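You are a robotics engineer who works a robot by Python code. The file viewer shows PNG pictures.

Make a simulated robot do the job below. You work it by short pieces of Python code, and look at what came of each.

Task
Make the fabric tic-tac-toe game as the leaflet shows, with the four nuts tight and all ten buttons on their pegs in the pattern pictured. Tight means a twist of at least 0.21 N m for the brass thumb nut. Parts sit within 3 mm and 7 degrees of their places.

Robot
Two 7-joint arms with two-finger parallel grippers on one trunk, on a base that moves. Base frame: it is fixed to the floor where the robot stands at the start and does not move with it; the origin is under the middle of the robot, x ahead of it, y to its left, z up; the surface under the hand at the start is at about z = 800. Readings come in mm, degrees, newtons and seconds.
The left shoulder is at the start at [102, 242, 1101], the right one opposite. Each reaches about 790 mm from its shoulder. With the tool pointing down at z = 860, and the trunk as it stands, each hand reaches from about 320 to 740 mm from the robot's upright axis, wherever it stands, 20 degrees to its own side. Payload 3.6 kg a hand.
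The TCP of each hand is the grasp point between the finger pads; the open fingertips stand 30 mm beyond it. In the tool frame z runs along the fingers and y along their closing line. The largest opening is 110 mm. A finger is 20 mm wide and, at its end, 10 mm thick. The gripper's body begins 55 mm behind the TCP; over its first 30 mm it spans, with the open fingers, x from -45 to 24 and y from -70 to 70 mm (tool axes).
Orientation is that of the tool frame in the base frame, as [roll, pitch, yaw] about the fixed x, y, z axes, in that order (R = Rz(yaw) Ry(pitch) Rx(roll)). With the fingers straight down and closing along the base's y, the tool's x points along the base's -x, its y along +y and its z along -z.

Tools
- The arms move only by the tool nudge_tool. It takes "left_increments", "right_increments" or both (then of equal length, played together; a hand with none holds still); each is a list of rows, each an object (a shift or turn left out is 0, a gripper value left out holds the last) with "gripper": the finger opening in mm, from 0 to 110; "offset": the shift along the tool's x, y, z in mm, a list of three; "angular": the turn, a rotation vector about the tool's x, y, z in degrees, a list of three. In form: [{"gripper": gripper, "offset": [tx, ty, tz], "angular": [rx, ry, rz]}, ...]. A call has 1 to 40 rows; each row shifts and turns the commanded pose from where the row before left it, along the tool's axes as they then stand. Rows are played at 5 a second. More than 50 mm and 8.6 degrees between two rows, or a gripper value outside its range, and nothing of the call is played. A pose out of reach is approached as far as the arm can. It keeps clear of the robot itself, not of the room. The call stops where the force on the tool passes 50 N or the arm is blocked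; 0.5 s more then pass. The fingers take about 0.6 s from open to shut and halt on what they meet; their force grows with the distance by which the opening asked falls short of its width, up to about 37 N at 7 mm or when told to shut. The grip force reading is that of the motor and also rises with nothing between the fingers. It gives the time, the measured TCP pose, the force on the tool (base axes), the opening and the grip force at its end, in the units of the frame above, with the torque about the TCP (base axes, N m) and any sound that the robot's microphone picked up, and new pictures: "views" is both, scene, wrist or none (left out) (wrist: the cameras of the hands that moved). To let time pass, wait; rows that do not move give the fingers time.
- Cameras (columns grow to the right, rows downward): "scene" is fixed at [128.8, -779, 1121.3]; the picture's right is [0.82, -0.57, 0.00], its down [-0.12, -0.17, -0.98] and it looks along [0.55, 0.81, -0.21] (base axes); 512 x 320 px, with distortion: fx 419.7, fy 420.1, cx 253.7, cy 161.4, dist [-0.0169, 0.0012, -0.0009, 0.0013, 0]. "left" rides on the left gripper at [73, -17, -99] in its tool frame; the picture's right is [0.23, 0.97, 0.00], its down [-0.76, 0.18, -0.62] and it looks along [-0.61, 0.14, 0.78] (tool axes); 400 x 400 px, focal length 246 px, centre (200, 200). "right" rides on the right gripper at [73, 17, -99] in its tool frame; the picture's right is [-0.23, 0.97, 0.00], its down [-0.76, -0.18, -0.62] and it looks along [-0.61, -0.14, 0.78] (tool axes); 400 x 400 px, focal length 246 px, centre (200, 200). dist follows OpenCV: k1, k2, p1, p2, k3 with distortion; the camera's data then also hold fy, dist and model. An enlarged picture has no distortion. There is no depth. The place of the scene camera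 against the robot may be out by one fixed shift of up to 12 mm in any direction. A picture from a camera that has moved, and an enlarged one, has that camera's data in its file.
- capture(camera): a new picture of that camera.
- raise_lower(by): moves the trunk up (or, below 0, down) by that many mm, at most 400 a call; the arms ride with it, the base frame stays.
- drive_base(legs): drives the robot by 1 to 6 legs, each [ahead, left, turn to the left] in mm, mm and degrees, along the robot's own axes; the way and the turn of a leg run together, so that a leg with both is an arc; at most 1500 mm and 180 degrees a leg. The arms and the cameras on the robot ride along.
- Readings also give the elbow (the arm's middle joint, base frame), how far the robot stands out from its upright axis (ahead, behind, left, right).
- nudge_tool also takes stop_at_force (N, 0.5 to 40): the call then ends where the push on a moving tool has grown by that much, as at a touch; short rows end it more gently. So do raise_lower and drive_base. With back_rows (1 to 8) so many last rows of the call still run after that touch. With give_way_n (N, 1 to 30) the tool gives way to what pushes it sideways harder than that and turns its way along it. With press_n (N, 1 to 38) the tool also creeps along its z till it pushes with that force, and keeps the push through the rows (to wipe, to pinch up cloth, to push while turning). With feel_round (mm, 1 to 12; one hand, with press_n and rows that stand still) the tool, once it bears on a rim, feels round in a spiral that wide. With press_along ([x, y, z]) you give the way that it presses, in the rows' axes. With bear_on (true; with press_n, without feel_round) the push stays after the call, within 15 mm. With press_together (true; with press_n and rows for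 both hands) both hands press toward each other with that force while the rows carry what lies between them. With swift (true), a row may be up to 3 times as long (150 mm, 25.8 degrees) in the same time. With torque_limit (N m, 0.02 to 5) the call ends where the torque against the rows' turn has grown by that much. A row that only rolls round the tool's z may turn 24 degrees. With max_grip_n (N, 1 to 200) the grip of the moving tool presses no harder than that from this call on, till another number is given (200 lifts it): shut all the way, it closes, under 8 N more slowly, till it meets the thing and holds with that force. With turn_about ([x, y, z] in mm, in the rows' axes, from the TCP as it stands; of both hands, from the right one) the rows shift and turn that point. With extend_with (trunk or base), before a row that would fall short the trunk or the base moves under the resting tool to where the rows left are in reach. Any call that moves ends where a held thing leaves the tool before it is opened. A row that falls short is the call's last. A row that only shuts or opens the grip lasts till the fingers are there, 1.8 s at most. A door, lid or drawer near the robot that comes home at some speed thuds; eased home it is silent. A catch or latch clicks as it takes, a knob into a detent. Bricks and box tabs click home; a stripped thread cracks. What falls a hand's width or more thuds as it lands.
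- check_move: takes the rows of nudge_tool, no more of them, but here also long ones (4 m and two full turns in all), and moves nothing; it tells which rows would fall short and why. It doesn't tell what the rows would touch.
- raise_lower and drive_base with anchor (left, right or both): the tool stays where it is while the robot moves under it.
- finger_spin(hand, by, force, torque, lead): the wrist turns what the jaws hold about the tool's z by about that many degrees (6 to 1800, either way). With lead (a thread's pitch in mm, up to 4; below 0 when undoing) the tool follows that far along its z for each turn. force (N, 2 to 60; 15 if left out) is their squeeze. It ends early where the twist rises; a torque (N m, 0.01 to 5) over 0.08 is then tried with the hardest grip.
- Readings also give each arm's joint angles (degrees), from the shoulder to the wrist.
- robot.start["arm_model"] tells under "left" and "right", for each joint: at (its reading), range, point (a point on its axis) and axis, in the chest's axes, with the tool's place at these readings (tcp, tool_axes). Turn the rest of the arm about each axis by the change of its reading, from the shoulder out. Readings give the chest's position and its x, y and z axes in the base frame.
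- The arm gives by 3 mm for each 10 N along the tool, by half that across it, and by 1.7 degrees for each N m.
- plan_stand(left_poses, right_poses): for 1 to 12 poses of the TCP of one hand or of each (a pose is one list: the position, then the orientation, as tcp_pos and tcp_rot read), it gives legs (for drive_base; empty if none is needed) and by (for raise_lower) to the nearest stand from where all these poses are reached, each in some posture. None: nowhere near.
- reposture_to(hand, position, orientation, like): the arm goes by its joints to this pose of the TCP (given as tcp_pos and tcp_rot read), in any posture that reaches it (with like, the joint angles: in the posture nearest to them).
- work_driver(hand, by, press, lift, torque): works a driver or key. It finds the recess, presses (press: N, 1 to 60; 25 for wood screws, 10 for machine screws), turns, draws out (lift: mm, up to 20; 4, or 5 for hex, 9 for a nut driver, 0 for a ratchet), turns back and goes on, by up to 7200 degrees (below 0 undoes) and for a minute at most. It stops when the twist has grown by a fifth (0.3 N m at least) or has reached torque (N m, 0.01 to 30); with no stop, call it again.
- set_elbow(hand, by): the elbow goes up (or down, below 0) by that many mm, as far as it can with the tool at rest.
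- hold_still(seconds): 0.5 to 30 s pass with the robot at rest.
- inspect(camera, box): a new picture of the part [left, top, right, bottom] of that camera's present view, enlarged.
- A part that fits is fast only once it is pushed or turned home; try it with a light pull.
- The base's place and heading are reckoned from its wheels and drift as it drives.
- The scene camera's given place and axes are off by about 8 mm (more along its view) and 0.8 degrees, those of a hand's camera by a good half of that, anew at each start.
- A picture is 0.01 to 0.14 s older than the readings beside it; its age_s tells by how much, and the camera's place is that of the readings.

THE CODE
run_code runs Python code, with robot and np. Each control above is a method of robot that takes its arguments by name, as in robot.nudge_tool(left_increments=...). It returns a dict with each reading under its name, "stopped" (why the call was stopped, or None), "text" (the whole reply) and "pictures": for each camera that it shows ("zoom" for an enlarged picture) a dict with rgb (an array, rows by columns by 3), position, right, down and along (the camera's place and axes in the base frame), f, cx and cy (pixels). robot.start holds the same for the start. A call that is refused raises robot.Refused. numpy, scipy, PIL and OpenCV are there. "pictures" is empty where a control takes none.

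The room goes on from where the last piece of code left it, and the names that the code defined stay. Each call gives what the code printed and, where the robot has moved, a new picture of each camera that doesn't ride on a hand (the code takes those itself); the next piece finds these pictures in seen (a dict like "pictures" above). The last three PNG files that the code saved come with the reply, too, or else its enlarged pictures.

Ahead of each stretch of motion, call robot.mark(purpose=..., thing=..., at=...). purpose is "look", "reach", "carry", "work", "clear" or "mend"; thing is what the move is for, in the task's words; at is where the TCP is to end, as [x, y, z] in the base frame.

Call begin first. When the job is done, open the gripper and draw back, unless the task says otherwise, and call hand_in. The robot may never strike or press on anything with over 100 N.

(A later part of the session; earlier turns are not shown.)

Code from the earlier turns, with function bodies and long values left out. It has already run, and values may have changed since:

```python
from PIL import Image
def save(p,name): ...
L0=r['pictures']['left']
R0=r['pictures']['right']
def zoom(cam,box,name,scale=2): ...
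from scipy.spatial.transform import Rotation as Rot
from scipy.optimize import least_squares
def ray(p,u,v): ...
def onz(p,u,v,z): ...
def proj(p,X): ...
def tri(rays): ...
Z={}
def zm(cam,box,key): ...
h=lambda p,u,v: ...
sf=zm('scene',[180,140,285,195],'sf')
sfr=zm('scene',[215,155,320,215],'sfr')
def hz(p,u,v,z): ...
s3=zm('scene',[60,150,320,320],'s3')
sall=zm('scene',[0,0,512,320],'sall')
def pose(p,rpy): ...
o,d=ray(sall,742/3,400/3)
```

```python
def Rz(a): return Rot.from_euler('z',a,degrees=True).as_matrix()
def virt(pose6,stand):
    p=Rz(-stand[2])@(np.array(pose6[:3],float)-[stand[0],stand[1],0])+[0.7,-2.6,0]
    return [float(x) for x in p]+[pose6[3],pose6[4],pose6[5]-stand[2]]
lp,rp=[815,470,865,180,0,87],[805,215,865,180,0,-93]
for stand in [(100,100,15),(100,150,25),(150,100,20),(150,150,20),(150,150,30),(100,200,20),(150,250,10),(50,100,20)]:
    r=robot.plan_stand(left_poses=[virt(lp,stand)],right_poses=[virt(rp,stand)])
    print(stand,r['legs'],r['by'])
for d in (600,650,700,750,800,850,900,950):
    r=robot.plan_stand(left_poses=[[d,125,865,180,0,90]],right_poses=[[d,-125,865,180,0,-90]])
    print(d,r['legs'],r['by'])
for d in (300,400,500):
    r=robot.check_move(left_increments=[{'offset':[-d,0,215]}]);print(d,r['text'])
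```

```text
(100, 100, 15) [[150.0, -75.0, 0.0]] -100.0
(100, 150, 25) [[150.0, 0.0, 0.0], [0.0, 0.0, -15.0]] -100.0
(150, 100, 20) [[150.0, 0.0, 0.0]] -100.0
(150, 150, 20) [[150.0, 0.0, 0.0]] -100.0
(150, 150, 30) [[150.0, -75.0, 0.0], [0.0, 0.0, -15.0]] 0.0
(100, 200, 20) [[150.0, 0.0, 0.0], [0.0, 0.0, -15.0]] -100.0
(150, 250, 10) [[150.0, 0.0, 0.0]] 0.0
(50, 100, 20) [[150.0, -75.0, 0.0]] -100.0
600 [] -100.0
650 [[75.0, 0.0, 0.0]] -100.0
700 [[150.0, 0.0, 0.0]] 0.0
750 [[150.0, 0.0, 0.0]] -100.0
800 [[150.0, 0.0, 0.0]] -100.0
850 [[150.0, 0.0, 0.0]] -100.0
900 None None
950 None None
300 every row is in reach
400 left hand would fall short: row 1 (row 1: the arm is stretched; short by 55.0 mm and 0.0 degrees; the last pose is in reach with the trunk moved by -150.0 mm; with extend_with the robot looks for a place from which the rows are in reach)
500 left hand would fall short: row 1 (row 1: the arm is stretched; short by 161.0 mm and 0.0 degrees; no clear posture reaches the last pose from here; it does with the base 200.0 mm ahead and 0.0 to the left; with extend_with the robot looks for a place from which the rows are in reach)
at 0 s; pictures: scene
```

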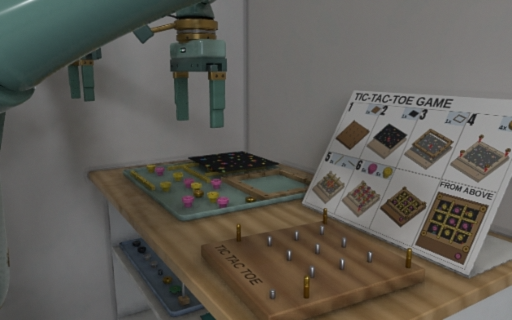

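```python
def sheet(items,name,cols=2,scale=1):
    ims=[np.asarray(i['rgb'] if isinstance(i,dict) else i) for i in items]
    H=max(i.shape[0] for i in ims);W=max(i.shape[1] for i in ims)
    rows=(len(ims)+cols-1)//cols
    S=np.zeros((rows*H,cols*W,3),np.uint8)
    for k,i in enumerate(ims): S[(k//cols)*H:(k//cols)*H+i.shape[0],(k%cols)*W:(k%cols)*W+i.shape[1]]=i
    im=Image.fromarray(S)
    if scale!=1: im=im.resize((int(im.width*scale),int(im.height*scale)),Image.LANCZOS)
    im.save(name)
def gam(a,g=0.6): return (255*(np.asarray(a['rgb'] if isinstance(a,dict) else a)/255.)**g).astype(np.uint8)
S0=robot.start
def TR(s,h): return np.array(s[h+'_tcp_pos'],float),Rot.from_euler('xyz',s[h+'_tcp_rot'],degrees=True).as_matrix()
fl1=zm('left',[60,105,130,175],'fl1');fl2=zm('left',[260,150,330,220],'fl2')
fr1=zm('right',[60,155,130,225],'fr1');fr2=zm('right',[270,110,340,180],'fr2')
for h,ps,w in (('left',(fl1,fl2),110),('right',(fr1,fr2),110.2)):
    t,R=TR(S0,h)
    print(h,'cam in tool',R.T@(ps[0]['position']-t),np.round(R.T@ps[0]['along'],3).tolist(),ps[0]['f'],ps[0]['cx'],ps[0]['cy'])
    for p,sy in zip(ps,(-1,1)):
        print([proj(p,t+R@[sx*10,sy*w/2,30]) for sx in (-1,1)])
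sheet([gam(fl1),gam(fl2)],'z1.png',scale=2);sheet([gam(fr1),gam(fr2)],'z2.png',scale=2)
```

```text
left cam in tool [ 71.2 -18.4 -97.6] [-0.605, 0.144, 0.783] 1408.5 800.0 542.9
[array([266.9, 310.4]), array([266.6, 125.8])]
[array([122. , 247.8]), array([203.6,  98.9])]
right cam in tool [ 72.   15.5 -98.8] [-0.609, -0.141, 0.78] 1408.5 800.0 257.1
[array([358. , 206.4]), array([278.9,  57.7])]
[array([154.6, 270.1]), array([157.8,  86.3])]
at 0 s; pictures: z1.png, z2.png
```

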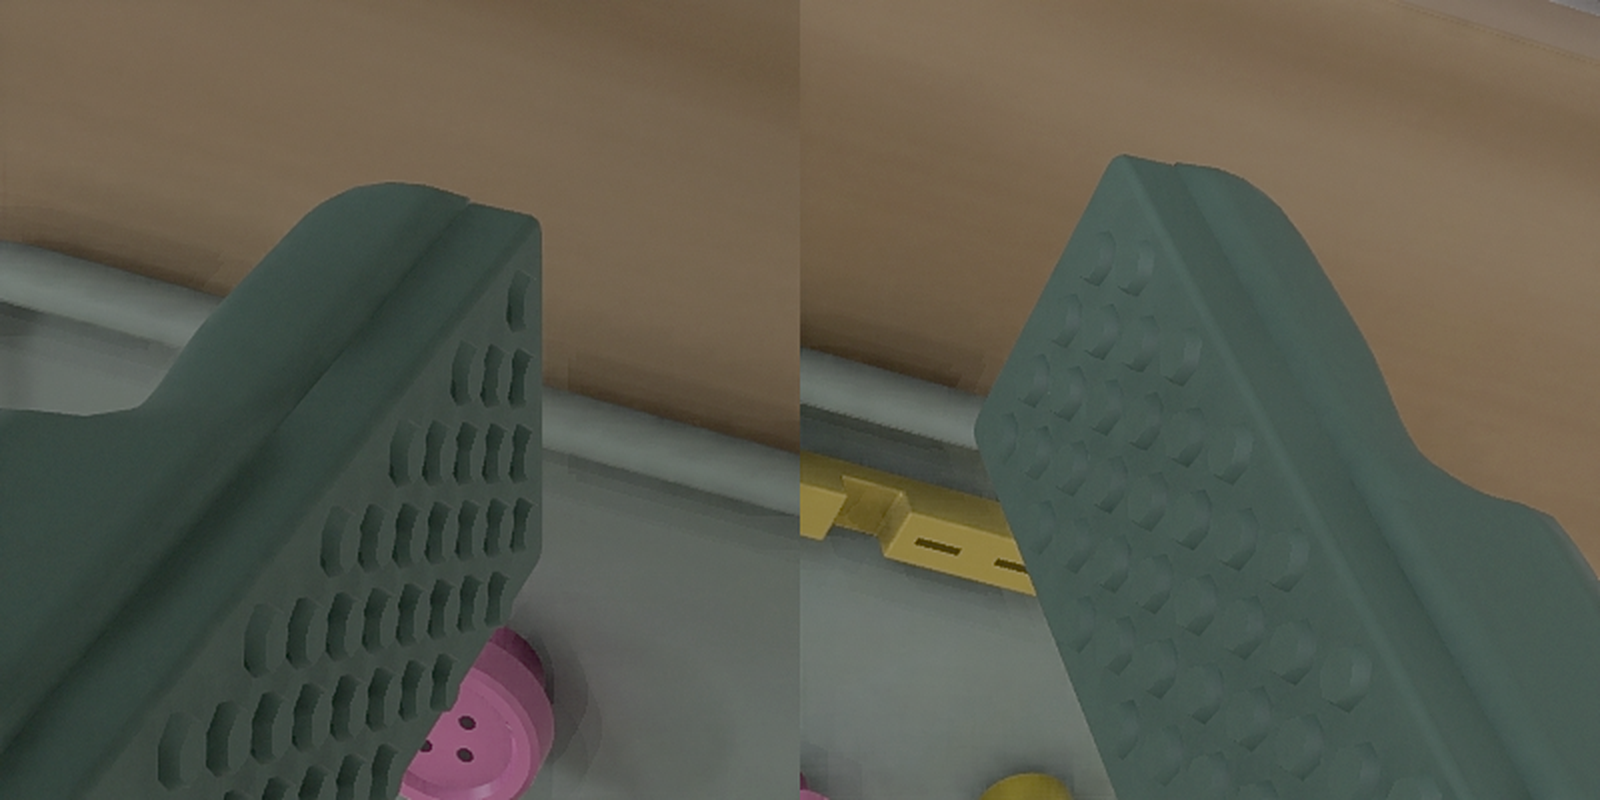

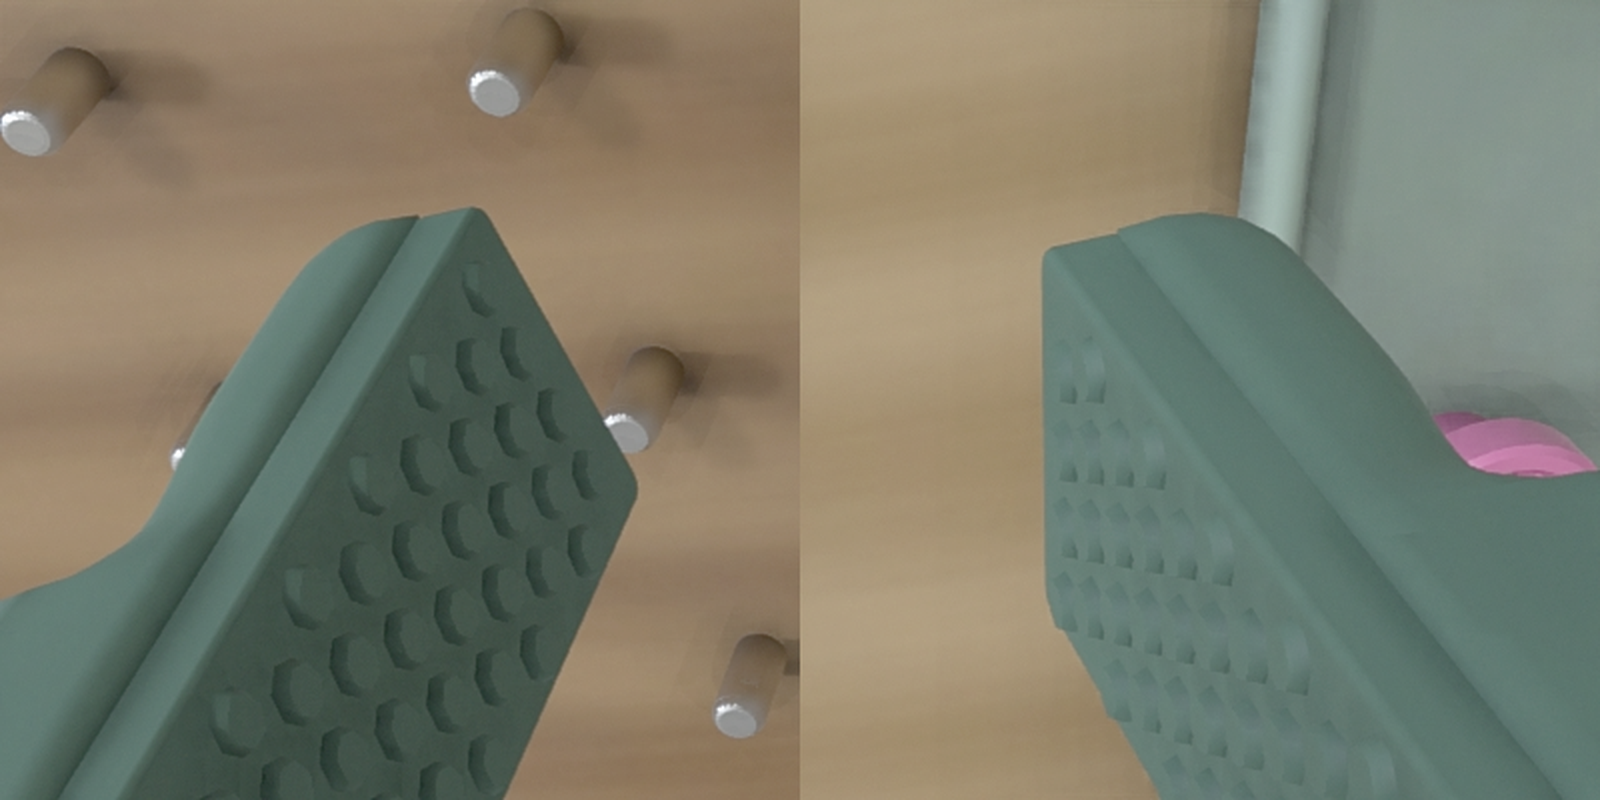

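```python
AM=robot.start['arm_model']
def fk(h,q):
    m=AM[h];R=np.eye(3);t=np.zeros(3);pts=[]
    for i in range(7):
        p=np.array(m['point'][i]);a=np.array(m['axis'][i]);a=a/np.linalg.norm(a)
        pts.append(R@p+t)
        Ri=Rot.from_rotvec(a*np.radians(q[i]-m['at'][i])).as_matrix()
        t=R@(p-Ri@p)+t;R=R@Ri
    return R@np.array(m['tcp'])+t,R@np.array(m['tool_axes']).T,pts
def chest(s): return np.array(s['chest position']),np.array(s['chest axes']).T
def chest_guess(x,y,hd,pitch):
    return np.array([x,y,754.0])+Rz(hd)@np.array([361*np.sin(np.radians(pitch)),0,361*np.cos(np.radians(pitch))]),Rz(hd)@Rot.from_euler('y',pitch,degrees=True).as_matrix()
def Rt(yaw,tx=0,ty=0): return Rot.from_euler('xyz',[180,0,yaw],degrees=True).as_matrix()@Rot.from_rotvec(np.radians([tx,ty,0])).as_matrix()
def ik(h,ch,P,R,q0,sw=None,w=0.02,lim=True):
    cp,cR=ch;Pc=cR.T@(np.array(P,float)-cp);Rc=cR.T@R
    rg=np.array(AM[h]['range'],float)
    if not lim: rg=rg+np.array([-400,400])
    def f(q):
        p,Rq,pts=fk(h,q)
        r=list(p-Pc)+list(np.degrees(Rot.from_matrix(Rq@Rc.T).as_rotvec())*3)+list(w*(q-q0))
        if sw is not None: r.append(swivel(h,ch,pts)-sw)
        return r
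    s=least_squares(f,np.clip(q0,rg[:,0]+.1,rg[:,1]-.1),bounds=(rg[:,0],rg[:,1]))
    p,Rq,pts=fk(h,s.x)
    return s.x,np.linalg.norm(s.fun[:6]),cR@pts[3]+cp,swivel(h,ch,pts)
def swivel(h,ch,pts):
    cp,cR=ch;S,E,W=[cR@pts[i] for i in (1,3,5)]
    u=(W-S)/np.linalg.norm(W-S);up=np.array([0,0,1.])-u*u[2];up/=np.linalg.norm(up);out=np.cross(up,u)*(1 if h=='left' else -1)
    return np.degrees(np.arctan2((E-S)@up,(E-S)@out))
ch0=chest(S0)
for h in ('left','right'):
    q=np.array(S0[h+'_joint angles']);p,R,pts=fk(h,q);print(h,ch0[1]@p+ch0[0],S0[h+'_tcp_pos'],swivel(h,ch0,pts))
qL=np.array(S0['left_joint angles']);qR=np.array(S0['right_joint angles'])
for st_ in [(150,50,15,40),(150,30,20,45),(150,100,12,35)]:
    ch=chest_guess(*st_);print(st_,'chest',ch[0],'Lsh',ch[0]+ch[1]@[19,242,0])
    for sw in (-30,0,30,60):
        for h,P,q0,yaw in (('left',[822,465,865],qL,-93),('right',[806,218,865],qR,-93)):
            q,e,E,s=ik(h,ch,P,Rt(yaw),q0,sw=sw,lim=False);print('  ',h,sw,q,round(e,1),E)
```

```text
left [ 352.6  211.5 1080.9] [351.5, 214.7, 1080.9] 6.724745611869749
right [ 451.7 -148.2 1056.6] [451.9, -145.5, 1056.7] 12.816614221459199
(150, 50, 15, 40) chest [ 374.1  110.1 1030.5] Lsh [ 325.6  347.6 1018.3]
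   left -30 [ 114.4   29.   -55.1   75.2  127.  -145.9  168.3] 0.0 [561.3 545.4 958.1]
   right -30 [ 115.1    5.8  -62.    82.1 -170.8  148.9 -244.4] 0.1 [748.2 -46.1 951.2]
   left 0 [ 134.    34.3  -89.9   75.2  130.2 -114.   150.6] 0.0 [ 550.8  564.8 1037.7]
   right 0 [ 133.4   10.7  -88.    82.1 -124.6  114.  -218.1] 0.0 [ 759.4  -67.3 1037.8]
   left 30 [ 153.6   29.1 -124.7   75.2  142.8  -89.3  134.5] 0.0 [ 550.2  542.7 1117.2]
   right 30 [ 152.     7.  -114.3   82.   -89.8   87.4 -211.1] 0.0 [ 738.5  -54.8 1124.7]
   left 60 [ 165.9   15.8 -153.9   75.2  164.8  -71.3  114.7] 0.0 [ 559.6  484.9 1175.5]
   right 60 [ 167.2   -4.1 -138.1   82.   -54.8   67.9 -218.3] 0.0 [ 691.2  -12.  1188.3]
(150, 30, 20, 45) chest [ 389.9  117.3 1009.3] Lsh [319.7 349.3 995.8]
   left -30 [ 123.2   22.7  -56.6   72.5  130.7 -149.2  170.5] 0.0 [563.1 541.9 950.7]
   right -30 [ 120.3   12.8  -59.4   92.  -175.2  159.5 -245.4] 0.1 [785.8 -43.1 931.4]
   left 0 [ 141.1   27.8  -89.1   72.6  133.3 -117.   151.2] 0.0 [ 549.9  559.9 1027. ]
   right 0 [ 140.6   18.8  -86.7   92.  -123.4  116.6 -212.4] 0.0 [ 795.2  -70.1 1027.5]
   left 30 [ 159.2   23.2 -121.8   72.6  145.9  -92.7  134.6] 0.0 [ 546.   537.9 1103.2]
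   right 30 [ 161.8   14.9 -114.7   92.   -89.2   87.5 -205.1] 0.0 [ 767.8  -60.6 1124.1]
   left 60 [ 171.4   11.  -150.2   72.5  167.6  -75.5  115.2] 0.0 [ 552.4  481.7 1159.1]
   right 60 [ 178.5    2.4 -139.1   92.   -54.7   66.2 -213.2] 0.0 [ 710.7  -17.  1194.8]
(150, 100, 12, 35) chest [ 352.5  143.1 1049.7] Lsh [ 317.4  383.  1038.8]
   left -30 [ 107.3   28.   -55.5   75.2  122.5 -141.9  168.8] 0.0 [564.  563.2 967.6]
   right -30 [ 108.3    7.5  -62.5   80.7 -168.9  144.1 -247.1] 0.1 [718.3 -41.8 962. ]
   left 0 [ 126.7   33.2  -89.9   75.2  127.4 -111.5  153.3] 0.0 [ 558.1  583.8 1047.4]
   right 0 [ 126.5   12.1  -89.2   80.7 -125.   111.4 -222.7] 0.0 [ 730.2  -61.4 1047.5]
   left 30 [ 146.2   28.  -124.3   75.2  140.5  -86.8  138. ] 0.0 [ 559.1  562.3 1127.1]
   right 30 [ 144.9    8.  -116.    80.6  -90.4   85.4 -215.6] 0.0 [ 713.7  -45.2 1133. ]
   left 60 [ 158.5   14.8 -153.3   75.2  162.9  -68.7  118.4] 0.0 [ 566.7  504.4 1185.5]
   right 60 [ 159.4   -3.5 -140.2   80.6  -55.    66.  -222.7] 0.0 [ 673.2    2.6 1195.7]
at 0 s; pictures: none, as the robot has not moved
```

```python
for d in (350,360,370,380,390,410,420,430,440,450,470):
    r=robot.check_move(left_increments=[{'offset':[-d,27,215]}]);print(351.5+d,r['text'][:230])
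```

```text
701.5 every row is in reach
711.5 left hand would fall short: row 1 (row 1: the arm is stretched; short by 10.0 mm and 0.0 degrees; the last pose is in reach with the trunk moved by -150.0 mm; with extend_with the robot looks for a place from which the rows are in
721.5 left hand would fall short: row 1 (row 1: the arm is stretched; short by 21.0 mm and 0.0 degrees; the last pose is in reach with the trunk moved by -50.0 mm; with extend_with the robot looks for a place from which the rows are in 
731.5 left hand would fall short: row 1 (row 1: the arm is stretched; short by 32.0 mm and 0.0 degrees; the last pose is in reach with the trunk moved by -100.0 mm; with extend_with the robot looks for a place from which the rows are in
741.5 left hand would fall short: row 1 (row 1: the arm is stretched; short by 43.0 mm and 0.0 degrees; the last pose is in reach with the trunk moved by -100.0 mm; with extend_with the robot looks for a place from which the rows are in
761.5 left hand would fall short: row 1 (row 1: the arm is stretched; short by 65.0 mm and 0.0 degrees; the last pose is in reach with the trunk moved by -150.0 mm; with extend_with the robot looks for a place from which the rows are in
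771.5 left hand would fall short: row 1 (row 1: the arm is stretched; short by 77.0 mm and 0.0 degrees; the last pose is in reach with the trunk moved by -200.0 mm; with extend_with the robot looks for a place from which the rows are in
781.5 left hand would fall short: row 1 (row 1: the arm is stretched; short by 87.0 mm and 0.0 degrees; no clear posture reaches the last pose from here; it does with the base 100.0 mm ahead and 0.0 to the left and the trunk moved by -1
791.5 left hand would fall short: row 1 (row 1: the arm is stretched; short by 97.0 mm and 0.0 degrees; no clear posture reaches the last pose from here; it does with the base 100.0 mm ahead and 0.0 to the left and the trunk moved by -1
801.5 left hand would fall short: row 1 (row 1: the arm is stretched; short by 108.0 mm and 0.0 degrees; no clear posture reaches the last pose from here; it does with the base 100.0 mm ahead and 0.0 to the left and the trunk moved by -
821.5 left hand would fall short: row 1 (row 1: the arm is stretched; short by 129.0 mm and 0.0 degrees; no clear posture reaches the last pose from here; it does with the base 200.0 mm ahead and 0.0 to the left; with extend_with the ro
at 0 s; pictures: scene
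```

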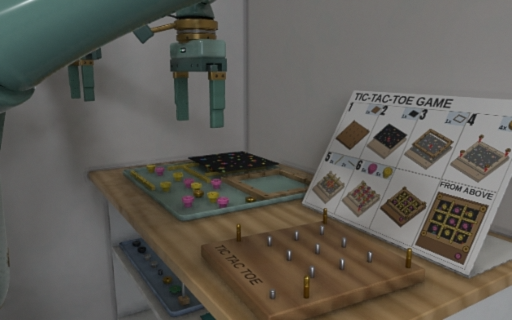

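```python
a=zm('left',[0,0,200,120],'a');b=zm('right',[0,0,200,100],'b');c=zm('right',[200,0,400,100],'c')
sheet([gam(a,.5),gam(b,.5),gam(c,.5),gam(zm('scene',[0,80,240,320],'d'),.6)],'z1.png',scale=1.5)
for p,n in ((L0,'L'),(R0,'R')):
    for u in (0,100,200,300): print(n,u,onz(p,u,0,0),onz(p,u,0,300))
print(robot.plan_stand(right_poses=[[600,-1100,865,180,0,180]])['text'])
print(robot.plan_stand(right_poses=[[900,-1100,865,180,0,180]])['text'])
print(robot.plan_stand(right_poses=[[-1000,-300,865,180,0,180]])['text'])
for x in (850,900,950,1000):
    print(x,robot.plan_stand(right_poses=[[x,-242,865,180,0,180]])['text'])
```

```text
L 0 [ 437.8 -530.8    0. ] [ 397.7 -345.6  300. ]
L 100 [ 353.3 -169.     0. ] [334.6 -75.9 300. ]
L 200 [268.7 192.6   0. ] [271.6 193.6 300. ]
L 300 [184.3 554.    0. ] [208.7 463.  300. ]
R 0 [ 206.1 -837.5    0. ] [ 251.3 -653.8  300. ]
R 100 [ 288.6 -482.8    0. ] [ 312.4 -391.2  300. ]
R 200 [ 371.1 -128.2    0. ] [ 373.5 -128.6  300. ]
R 300 [453.6 226.4   0. ] [434.5 133.9 300. ]
legs: [[150.0, -525.0, 0.0]]
by: 0.0
legs: [[375.0, -750.0, 0.0]]
by: 0.0
legs: [[-675.0, 0.0, 0.0]]
by: 0.0
850 legs: [[150.0, 0.0, 0.0], [0.0, 0.0, 30.0]]
by: -100.0
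900 legs: [[150.0, -75.0, 0.0], [0.0, 0.0, 30.0]]
by: -100.0
950 legs: [[150.0, -225.0, 0.0], [0.0, 0.0, 60.0]]
by: -100.0
1000 legs: [[150.0, -225.0, 0.0], [0.0, 0.0, 60.0]]
by: -100.0
at 0 s; pictures: scene, z1.png
```

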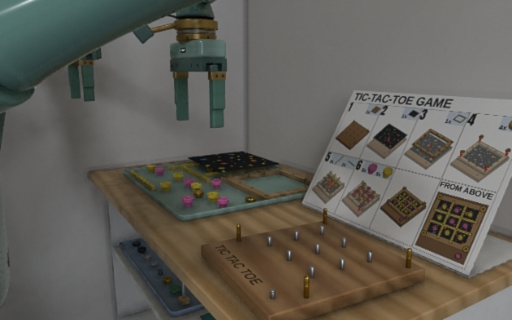

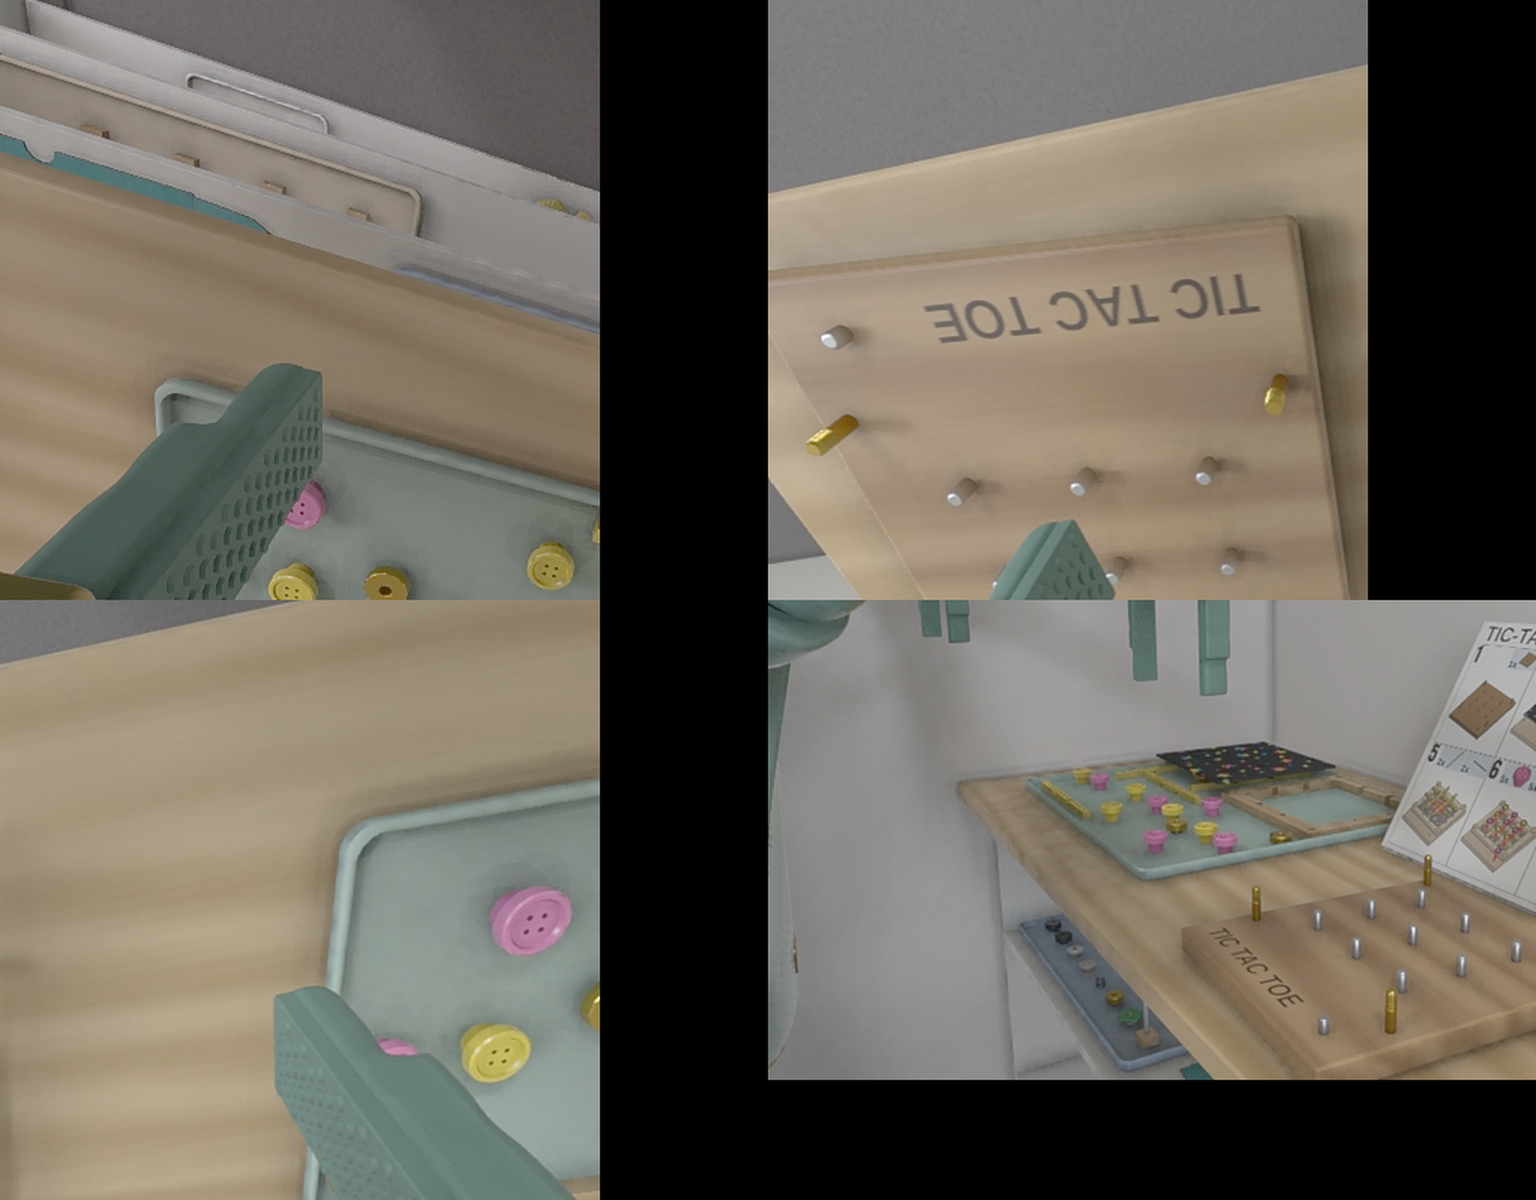

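```python
from scipy.spatial.transform import Slerp
ST={'s':S0}
def upd(r):
    if 'left_tcp_pos' in r: ST['s']=r
    return r
def cur(h): return TR(ST['s'],h)
def show(r,hands=('left','right')):
    print('t',r.get('t'),'stopped',r.get('stopped'),'base',r.get('robot x, y, heading'),'out',r.get('stands out'),'chest',r.get('chest position'))
    for h in hands: print(' ',h,r[h+'_tcp_pos'],r[h+'_tcp_rot'],'F',r[h+'_contact_force'],'T',r[h+'_wrist_torque'],'w',r[h+'_gripper_width'],r[h+'_grasp_force'],'\n     q',r[h+'_joint angles'],'elb',r[h+'_elbow'])
    ex=[l for l in r['text'].split('\n') if not l.startswith(('t:','left_','right_','trunk travel','robot x','stands out','chest '))]
    if ex: print(' ',ex)
def dense(P0,R0_,wps,blend=40):
    Ps=[np.array(P0,float)]+[np.array(w[0],float) for w in wps]; Rs=[R0_]
    for w in wps: Rs.append(Rs[-1] if len(w)<2 or w[1] is None else w[1])
    n=len(Ps)-1; sl=Slerp(np.arange(n+1),Rot.from_matrix(np.array(Rs)))
    Ls=[np.linalg.norm(Ps[i+1]-Ps[i]) for i in range(n)]
    bl=[0]+[min(blend if np.isscalar(blend) else blend[i-1],.5*Ls[i-1],.5*Ls[i]) for i in range(1,n)]+[0]
    out=[];U=[]
    for i in range(n):
        L=max(Ls[i],1e-9);a=bl[i]/L;b=1-bl[i+1]/L
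        for s in np.linspace(a,b,80): out.append(Ps[i]+(Ps[i+1]-Ps[i])*s);U.append(i+s)
        if i<n-1 and bl[i+1]>0:
            A=out[-1];a2=bl[i+1]/max(Ls[i+1],1e-9);C=Ps[i+1]+(Ps[i+2]-Ps[i+1])*a2
            for s in np.linspace(0,1,40)[1:-1]:
                out.append((1-s)**2*A+2*s*(1-s)*Ps[i+1]+s*s*C);U.append(i+b+s*(1-b+a2))
    U=np.clip(U,0,n);return np.array(out),U,sl
def mkrows(h,wps,vmax=45,wmax=7.8,n=None,grip=None,grip_u=None,blend=40,start=None,ease=True,nmin=2,ret=False):
    P0,R0_=start if start is not None else cur(h)
    P,U,sl=dense(P0,R0_,wps,blend);Rr=sl(U)
    c=np.maximum(np.linalg.norm(np.diff(P,axis=0),axis=1)/vmax,np.degrees((Rr[:-1].inv()*Rr[1:]).magnitude())/wmax)
    C=np.r_[0,np.cumsum(c+1e-9)]
    def prof(n):
        w=np.ones(n)
        if ease and n>=4: w[0]=.55;w[-1]=.3;w[-2]=.7
        elif ease and n>=2: w[-1]=.6
        return w
    if n is None:
        n=nmin
        while prof(n).sum()<C[-1]: n+=1
    s=np.cumsum(prof(n));s=s/s[-1]*C[-1]
    rows=[];Pp,Rp=P0,R0_;poses=[];w0=ST['s'][h+'_gripper_width']
    for k,x in enumerate(s):
        Pk=np.array([np.interp(x,C,P[:,j]) for j in range(3)]);uk=float(np.clip(np.interp(x,C,U),0,len(wps)));Rk=sl(uk).as_matrix()
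        row={'offset':[round(float(v),3) for v in Rp.T@(Pk-Pp)],'angular':[round(float(v),3) for v in np.degrees(Rot.from_matrix(Rp.T@Rk).as_rotvec())]}
        if grip is not None and (grip_u is None or uk>=grip_u): row['gripper']=float(grip)
        rows.append(row);Pp,Rp=Pk,Rk;poses.append((Pk,Rk))
    return (rows,poses) if ret else rows
def both_rows(wl,wr,gl=None,gr=None,**k):
    n=max(len(mkrows('left',wl,**k)),len(mkrows('right',wr,**k)))
    return mkrows('left',wl,n=n,grip=gl,**k),mkrows('right',wr,n=n,grip=gr,**k)
rl,rr=both_rows([([650,245,1070],Rt(-160))],[([610,-10,1070],Rt(160))])
print(len(rl),robot.check_move(left_increments=rl,right_increments=rr)['text'])
for h,P,y,q0 in (('left',[650,245,1070],-160,qL),('right',[610,-10,1070],160,qR)):
    print(ik(h,ch0,P,Rt(y),q0))
```

```text
9 every row is in reach
(array([ 123.3,   23.9,  -99.7,   49.3,  149.1, -125.8,   89.6]), np.float64(0.034644600728021585), array([ 383.4,  339.8, 1198.4]), np.float64(8.679386663978569))
(array([ 126.2,   -4.1, -104.8,   42.4, -102.9,  118.7, -155.1]), np.float64(0.04256375855778275), array([ 390.3, -193.2, 1214.9]), np.float64(23.30018914781183))
at 0 s; pictures: scene
```

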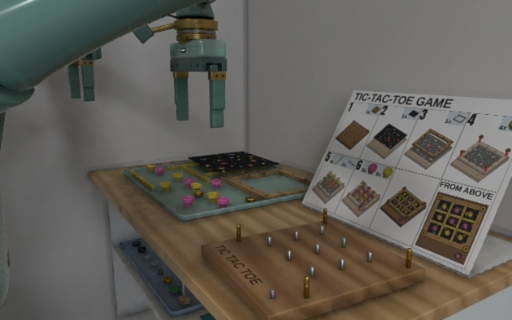

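```python
LOG=[]
def nudge(l=None,r=None,**k):
    a={}
    if l is not None: a['left_increments']=l
    if r is not None: a['right_increments']=r
    res=upd(robot.nudge_tool(**a,**k));LOG.append(res);return res
V={}
def snap(cam,key,box=None):
    r=robot.capture(camera=cam) if box is None else robot.inspect(camera=cam,box=[int(round(b)) for b in box])
    p=r['pictures'][cam if box is None else 'zoom'];p['cam']=cam;p['s']=ST['s'];V[key]=p;return p
for k,p,c in (('L0',L0,'left'),('R0',R0,'right')): p['cam']=c;p['s']=S0;V[k]=p
robot.mark(purpose='reach',thing='fabric',at=[822,465,865])
rl,rr=both_rows([([650,245,1070],Rt(-150))],[([610,-10,1070],Rt(145))])
r=nudge(rl,rr);show(r)
a=snap('left','L1');b=snap('right','R1')
for h,p in (('left',a),('right',b)):
    t,R=cur(h);print(h,R.T@(p['position']-t),np.round(R.T@p['along'],4).tolist())
sheet([gam(a,.7),gam(b,.8)],'z1.png',scale=2)
```

```text
t 3.0 stopped None base [0.7, -2.6, 0.0] out [708.0, 270.0, 406.0, 298.0] chest [84.1, -1.8, 1105.6]
  left [651.8, 242.9, 1070.7] [179.9, -0.2, -150.0] F [0.2, -0.4, 0.7] T [0.01, 0.0, 0.02] w 110.0 0.0 
     q [124.2, 22.8, -102.0, 48.2, 150.6, -124.9, 98.7] elb [383.1, 334.6, 1200.8]
  right [609.6, -9.5, 1071.3] [179.8, -0.1, 145.4] F [0.0, 0.2, 0.1] T [-0.04, 0.01, -0.03] w 110.2 0.0 
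     q [126.7, -3.3, -104.9, 43.8, -102.1, 118.1, -139.6] elb [390.3, -194.5, 1216.4]
  ["left joints allow a turn about the tool's z of: [300.0, -80.0]", "right joints allow a turn about the tool's z of: [320.0, -30.0]"]
left [ 73.5 -16.8 -98.6] [-0.6059, 0.1413, 0.7829]
right [ 73.3  16.4 -98.9] [-0.6068, -0.143, 0.7818]
at 3 s; pictures: scene, z1.png
```

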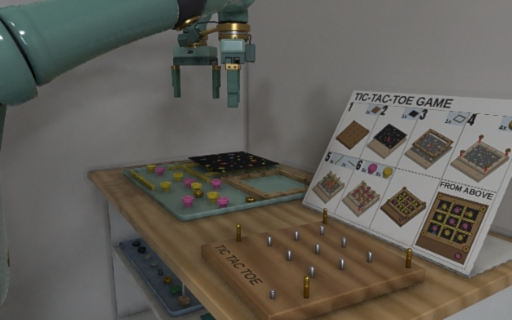

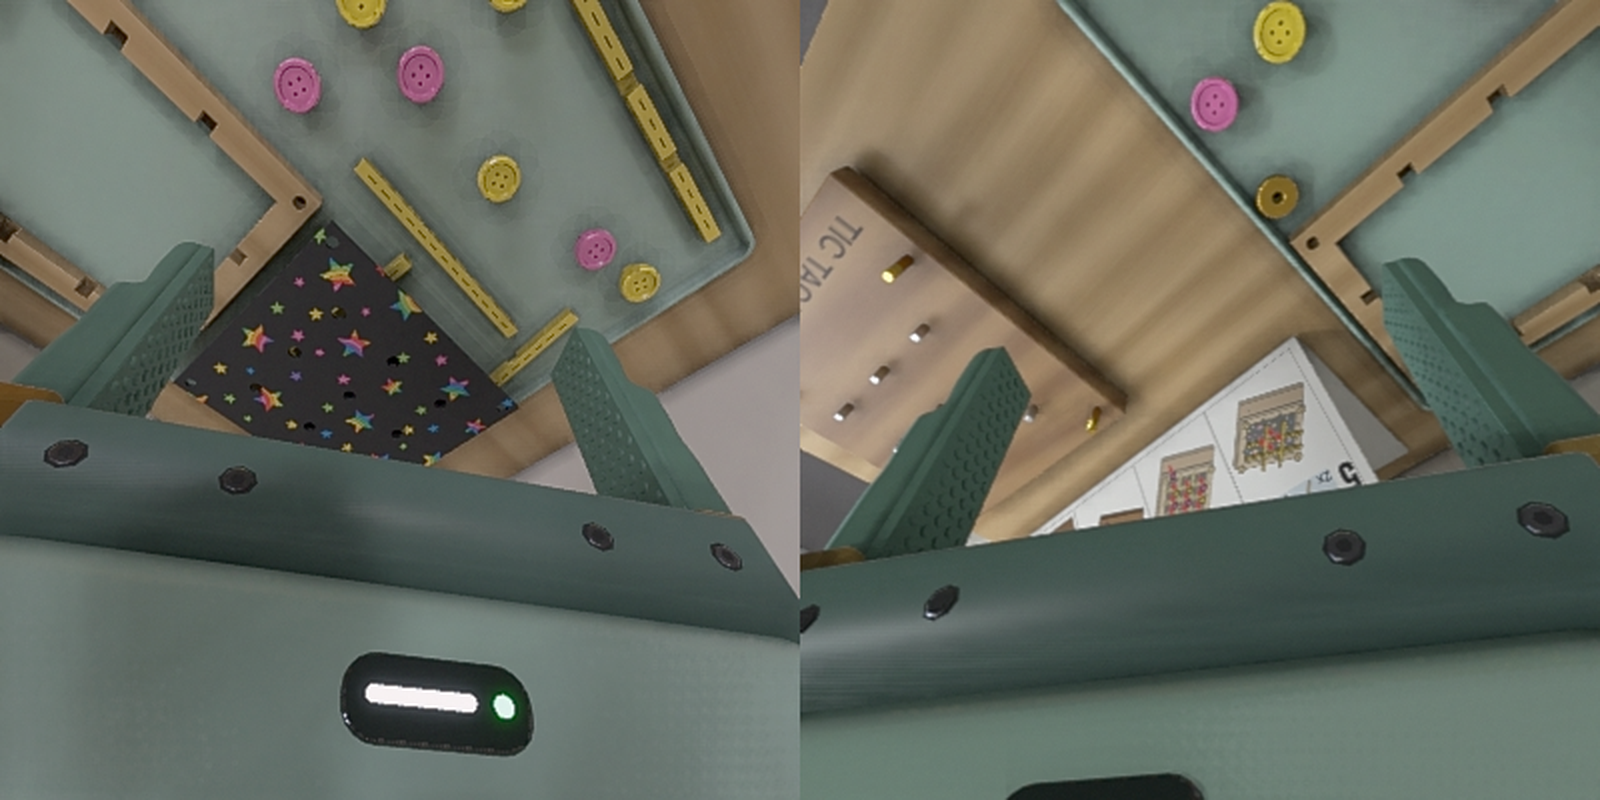

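```python
def view(p,name,g=.7,scale=2.5): Image.fromarray(gam(p,g)).resize((int(p['rgb'].shape[1]*scale),int(p['rgb'].shape[0]*scale)),Image.LANCZOS).save(name)
view(snap('left','L1a',[80,85,270,275]),'z1.png',.55)
view(snap('left','L1b',[130,0,380,250]),'z2.png',.7)
view(snap('right','R1a',[0,70,180,250]),'z3.png',.9)
```

```text
at 3 s; pictures: z1.png, z2.png, z3.png
```

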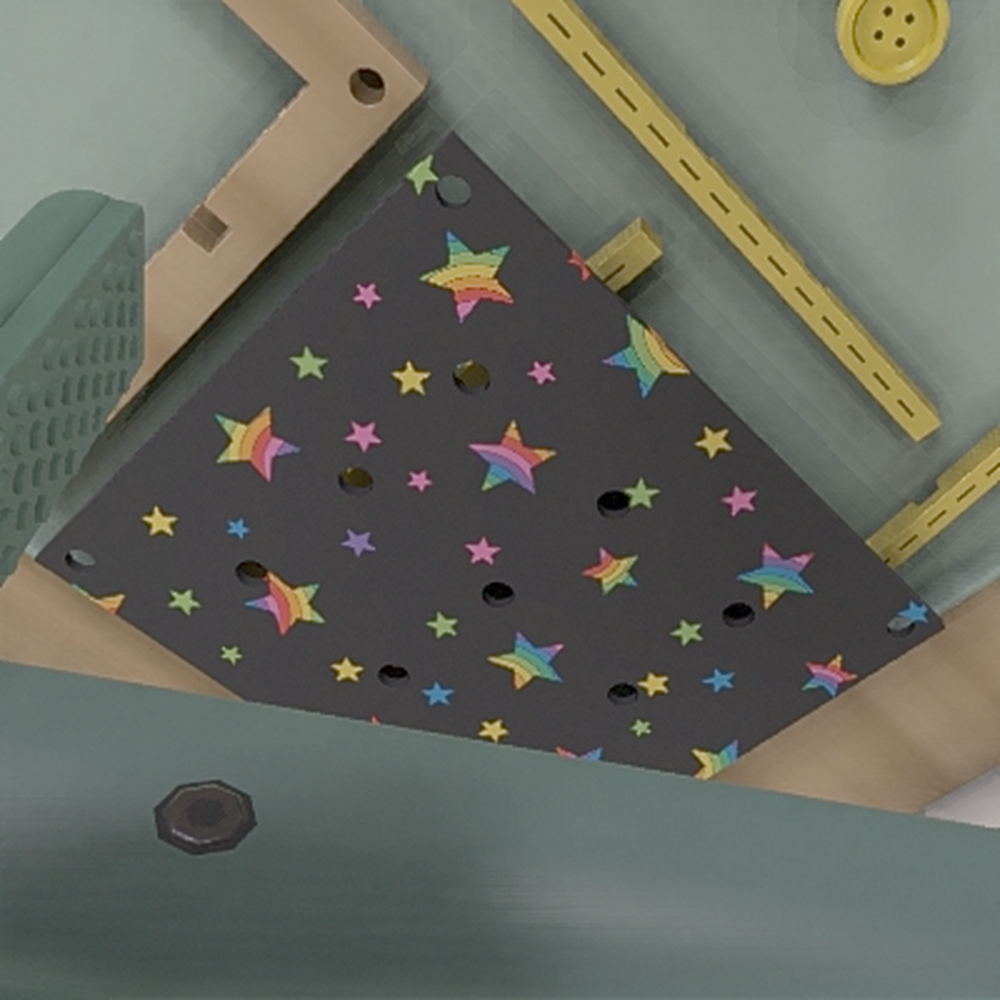

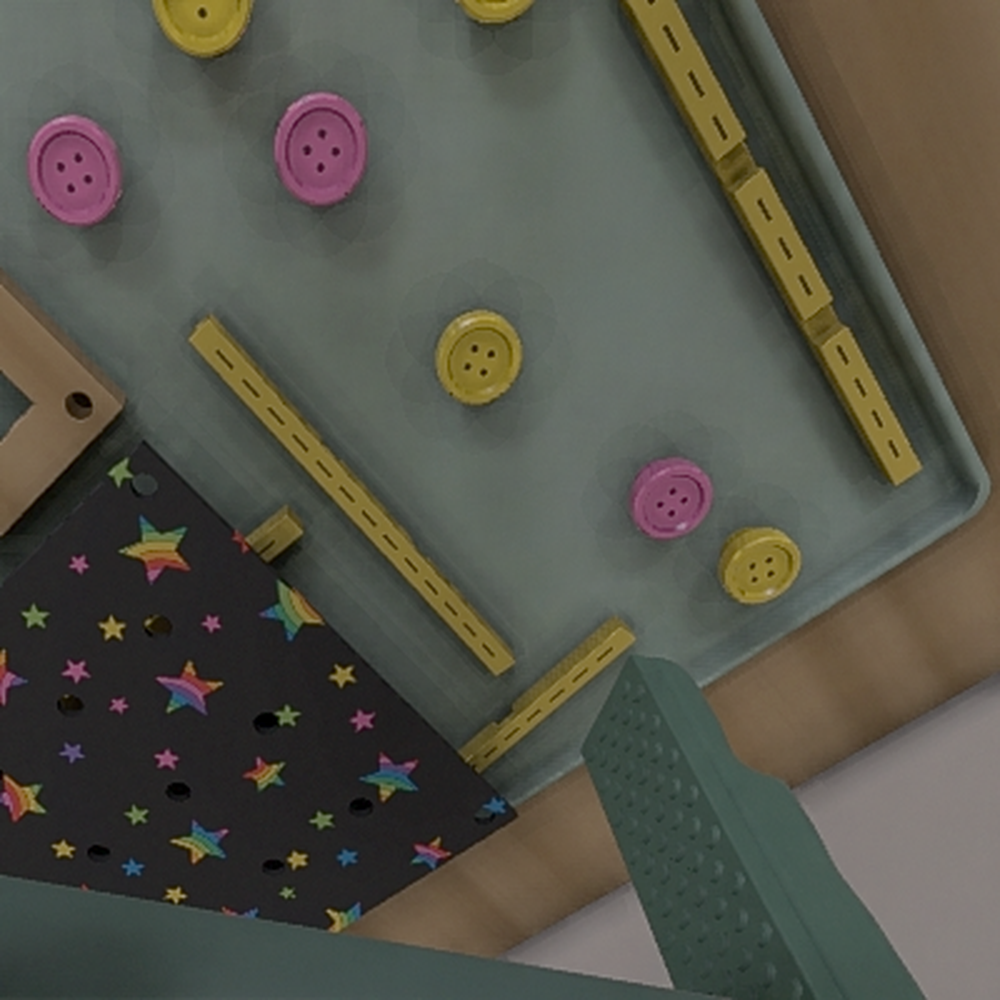

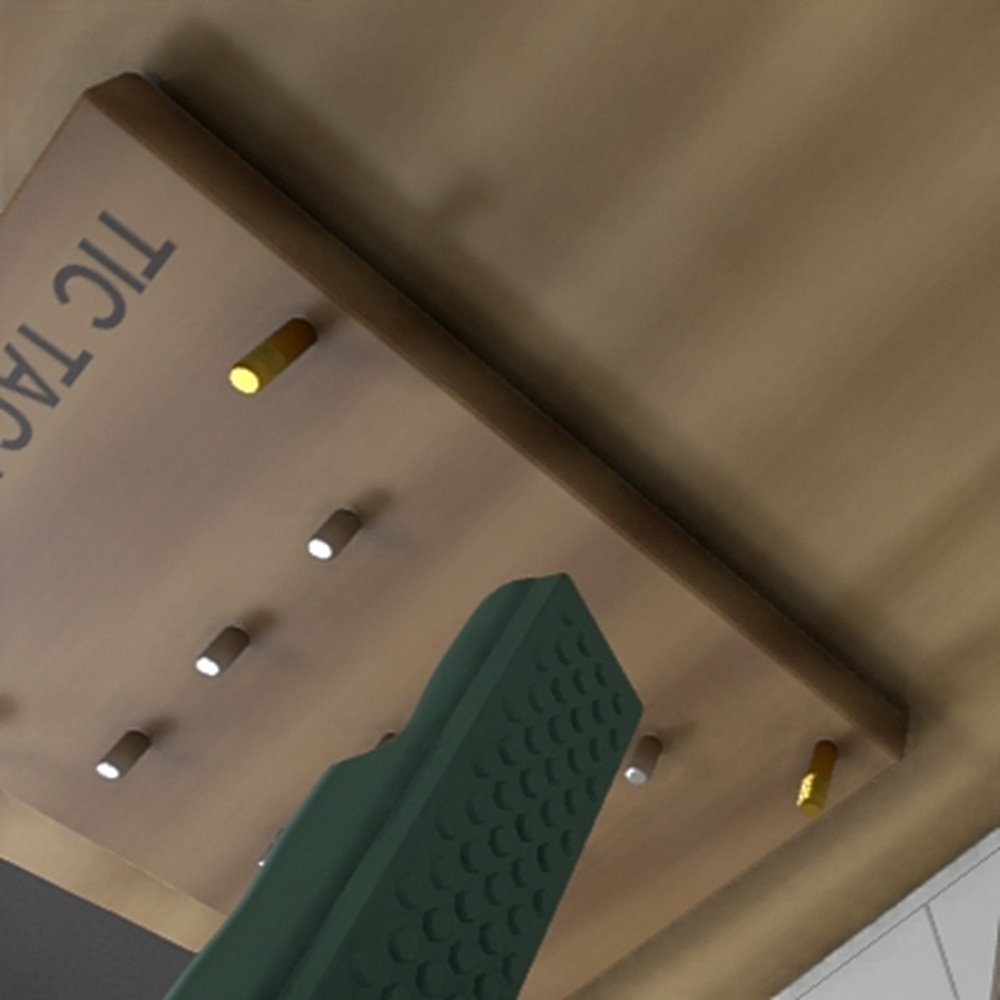

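```python
view(snap('right','R1b',[170,0,370,200]),'z1.png',.9)
Image.fromarray(gam(Z['lt'],.6)).resize((1000,1000),Image.LANCZOS).save('z2.png')
Image.fromarray(gam(Z['c'],.9)).resize((1000,1000),Image.LANCZOS).save('z3.png')
```

```text
at 3 s; pictures: z1.png, z2.png, z3.png
```

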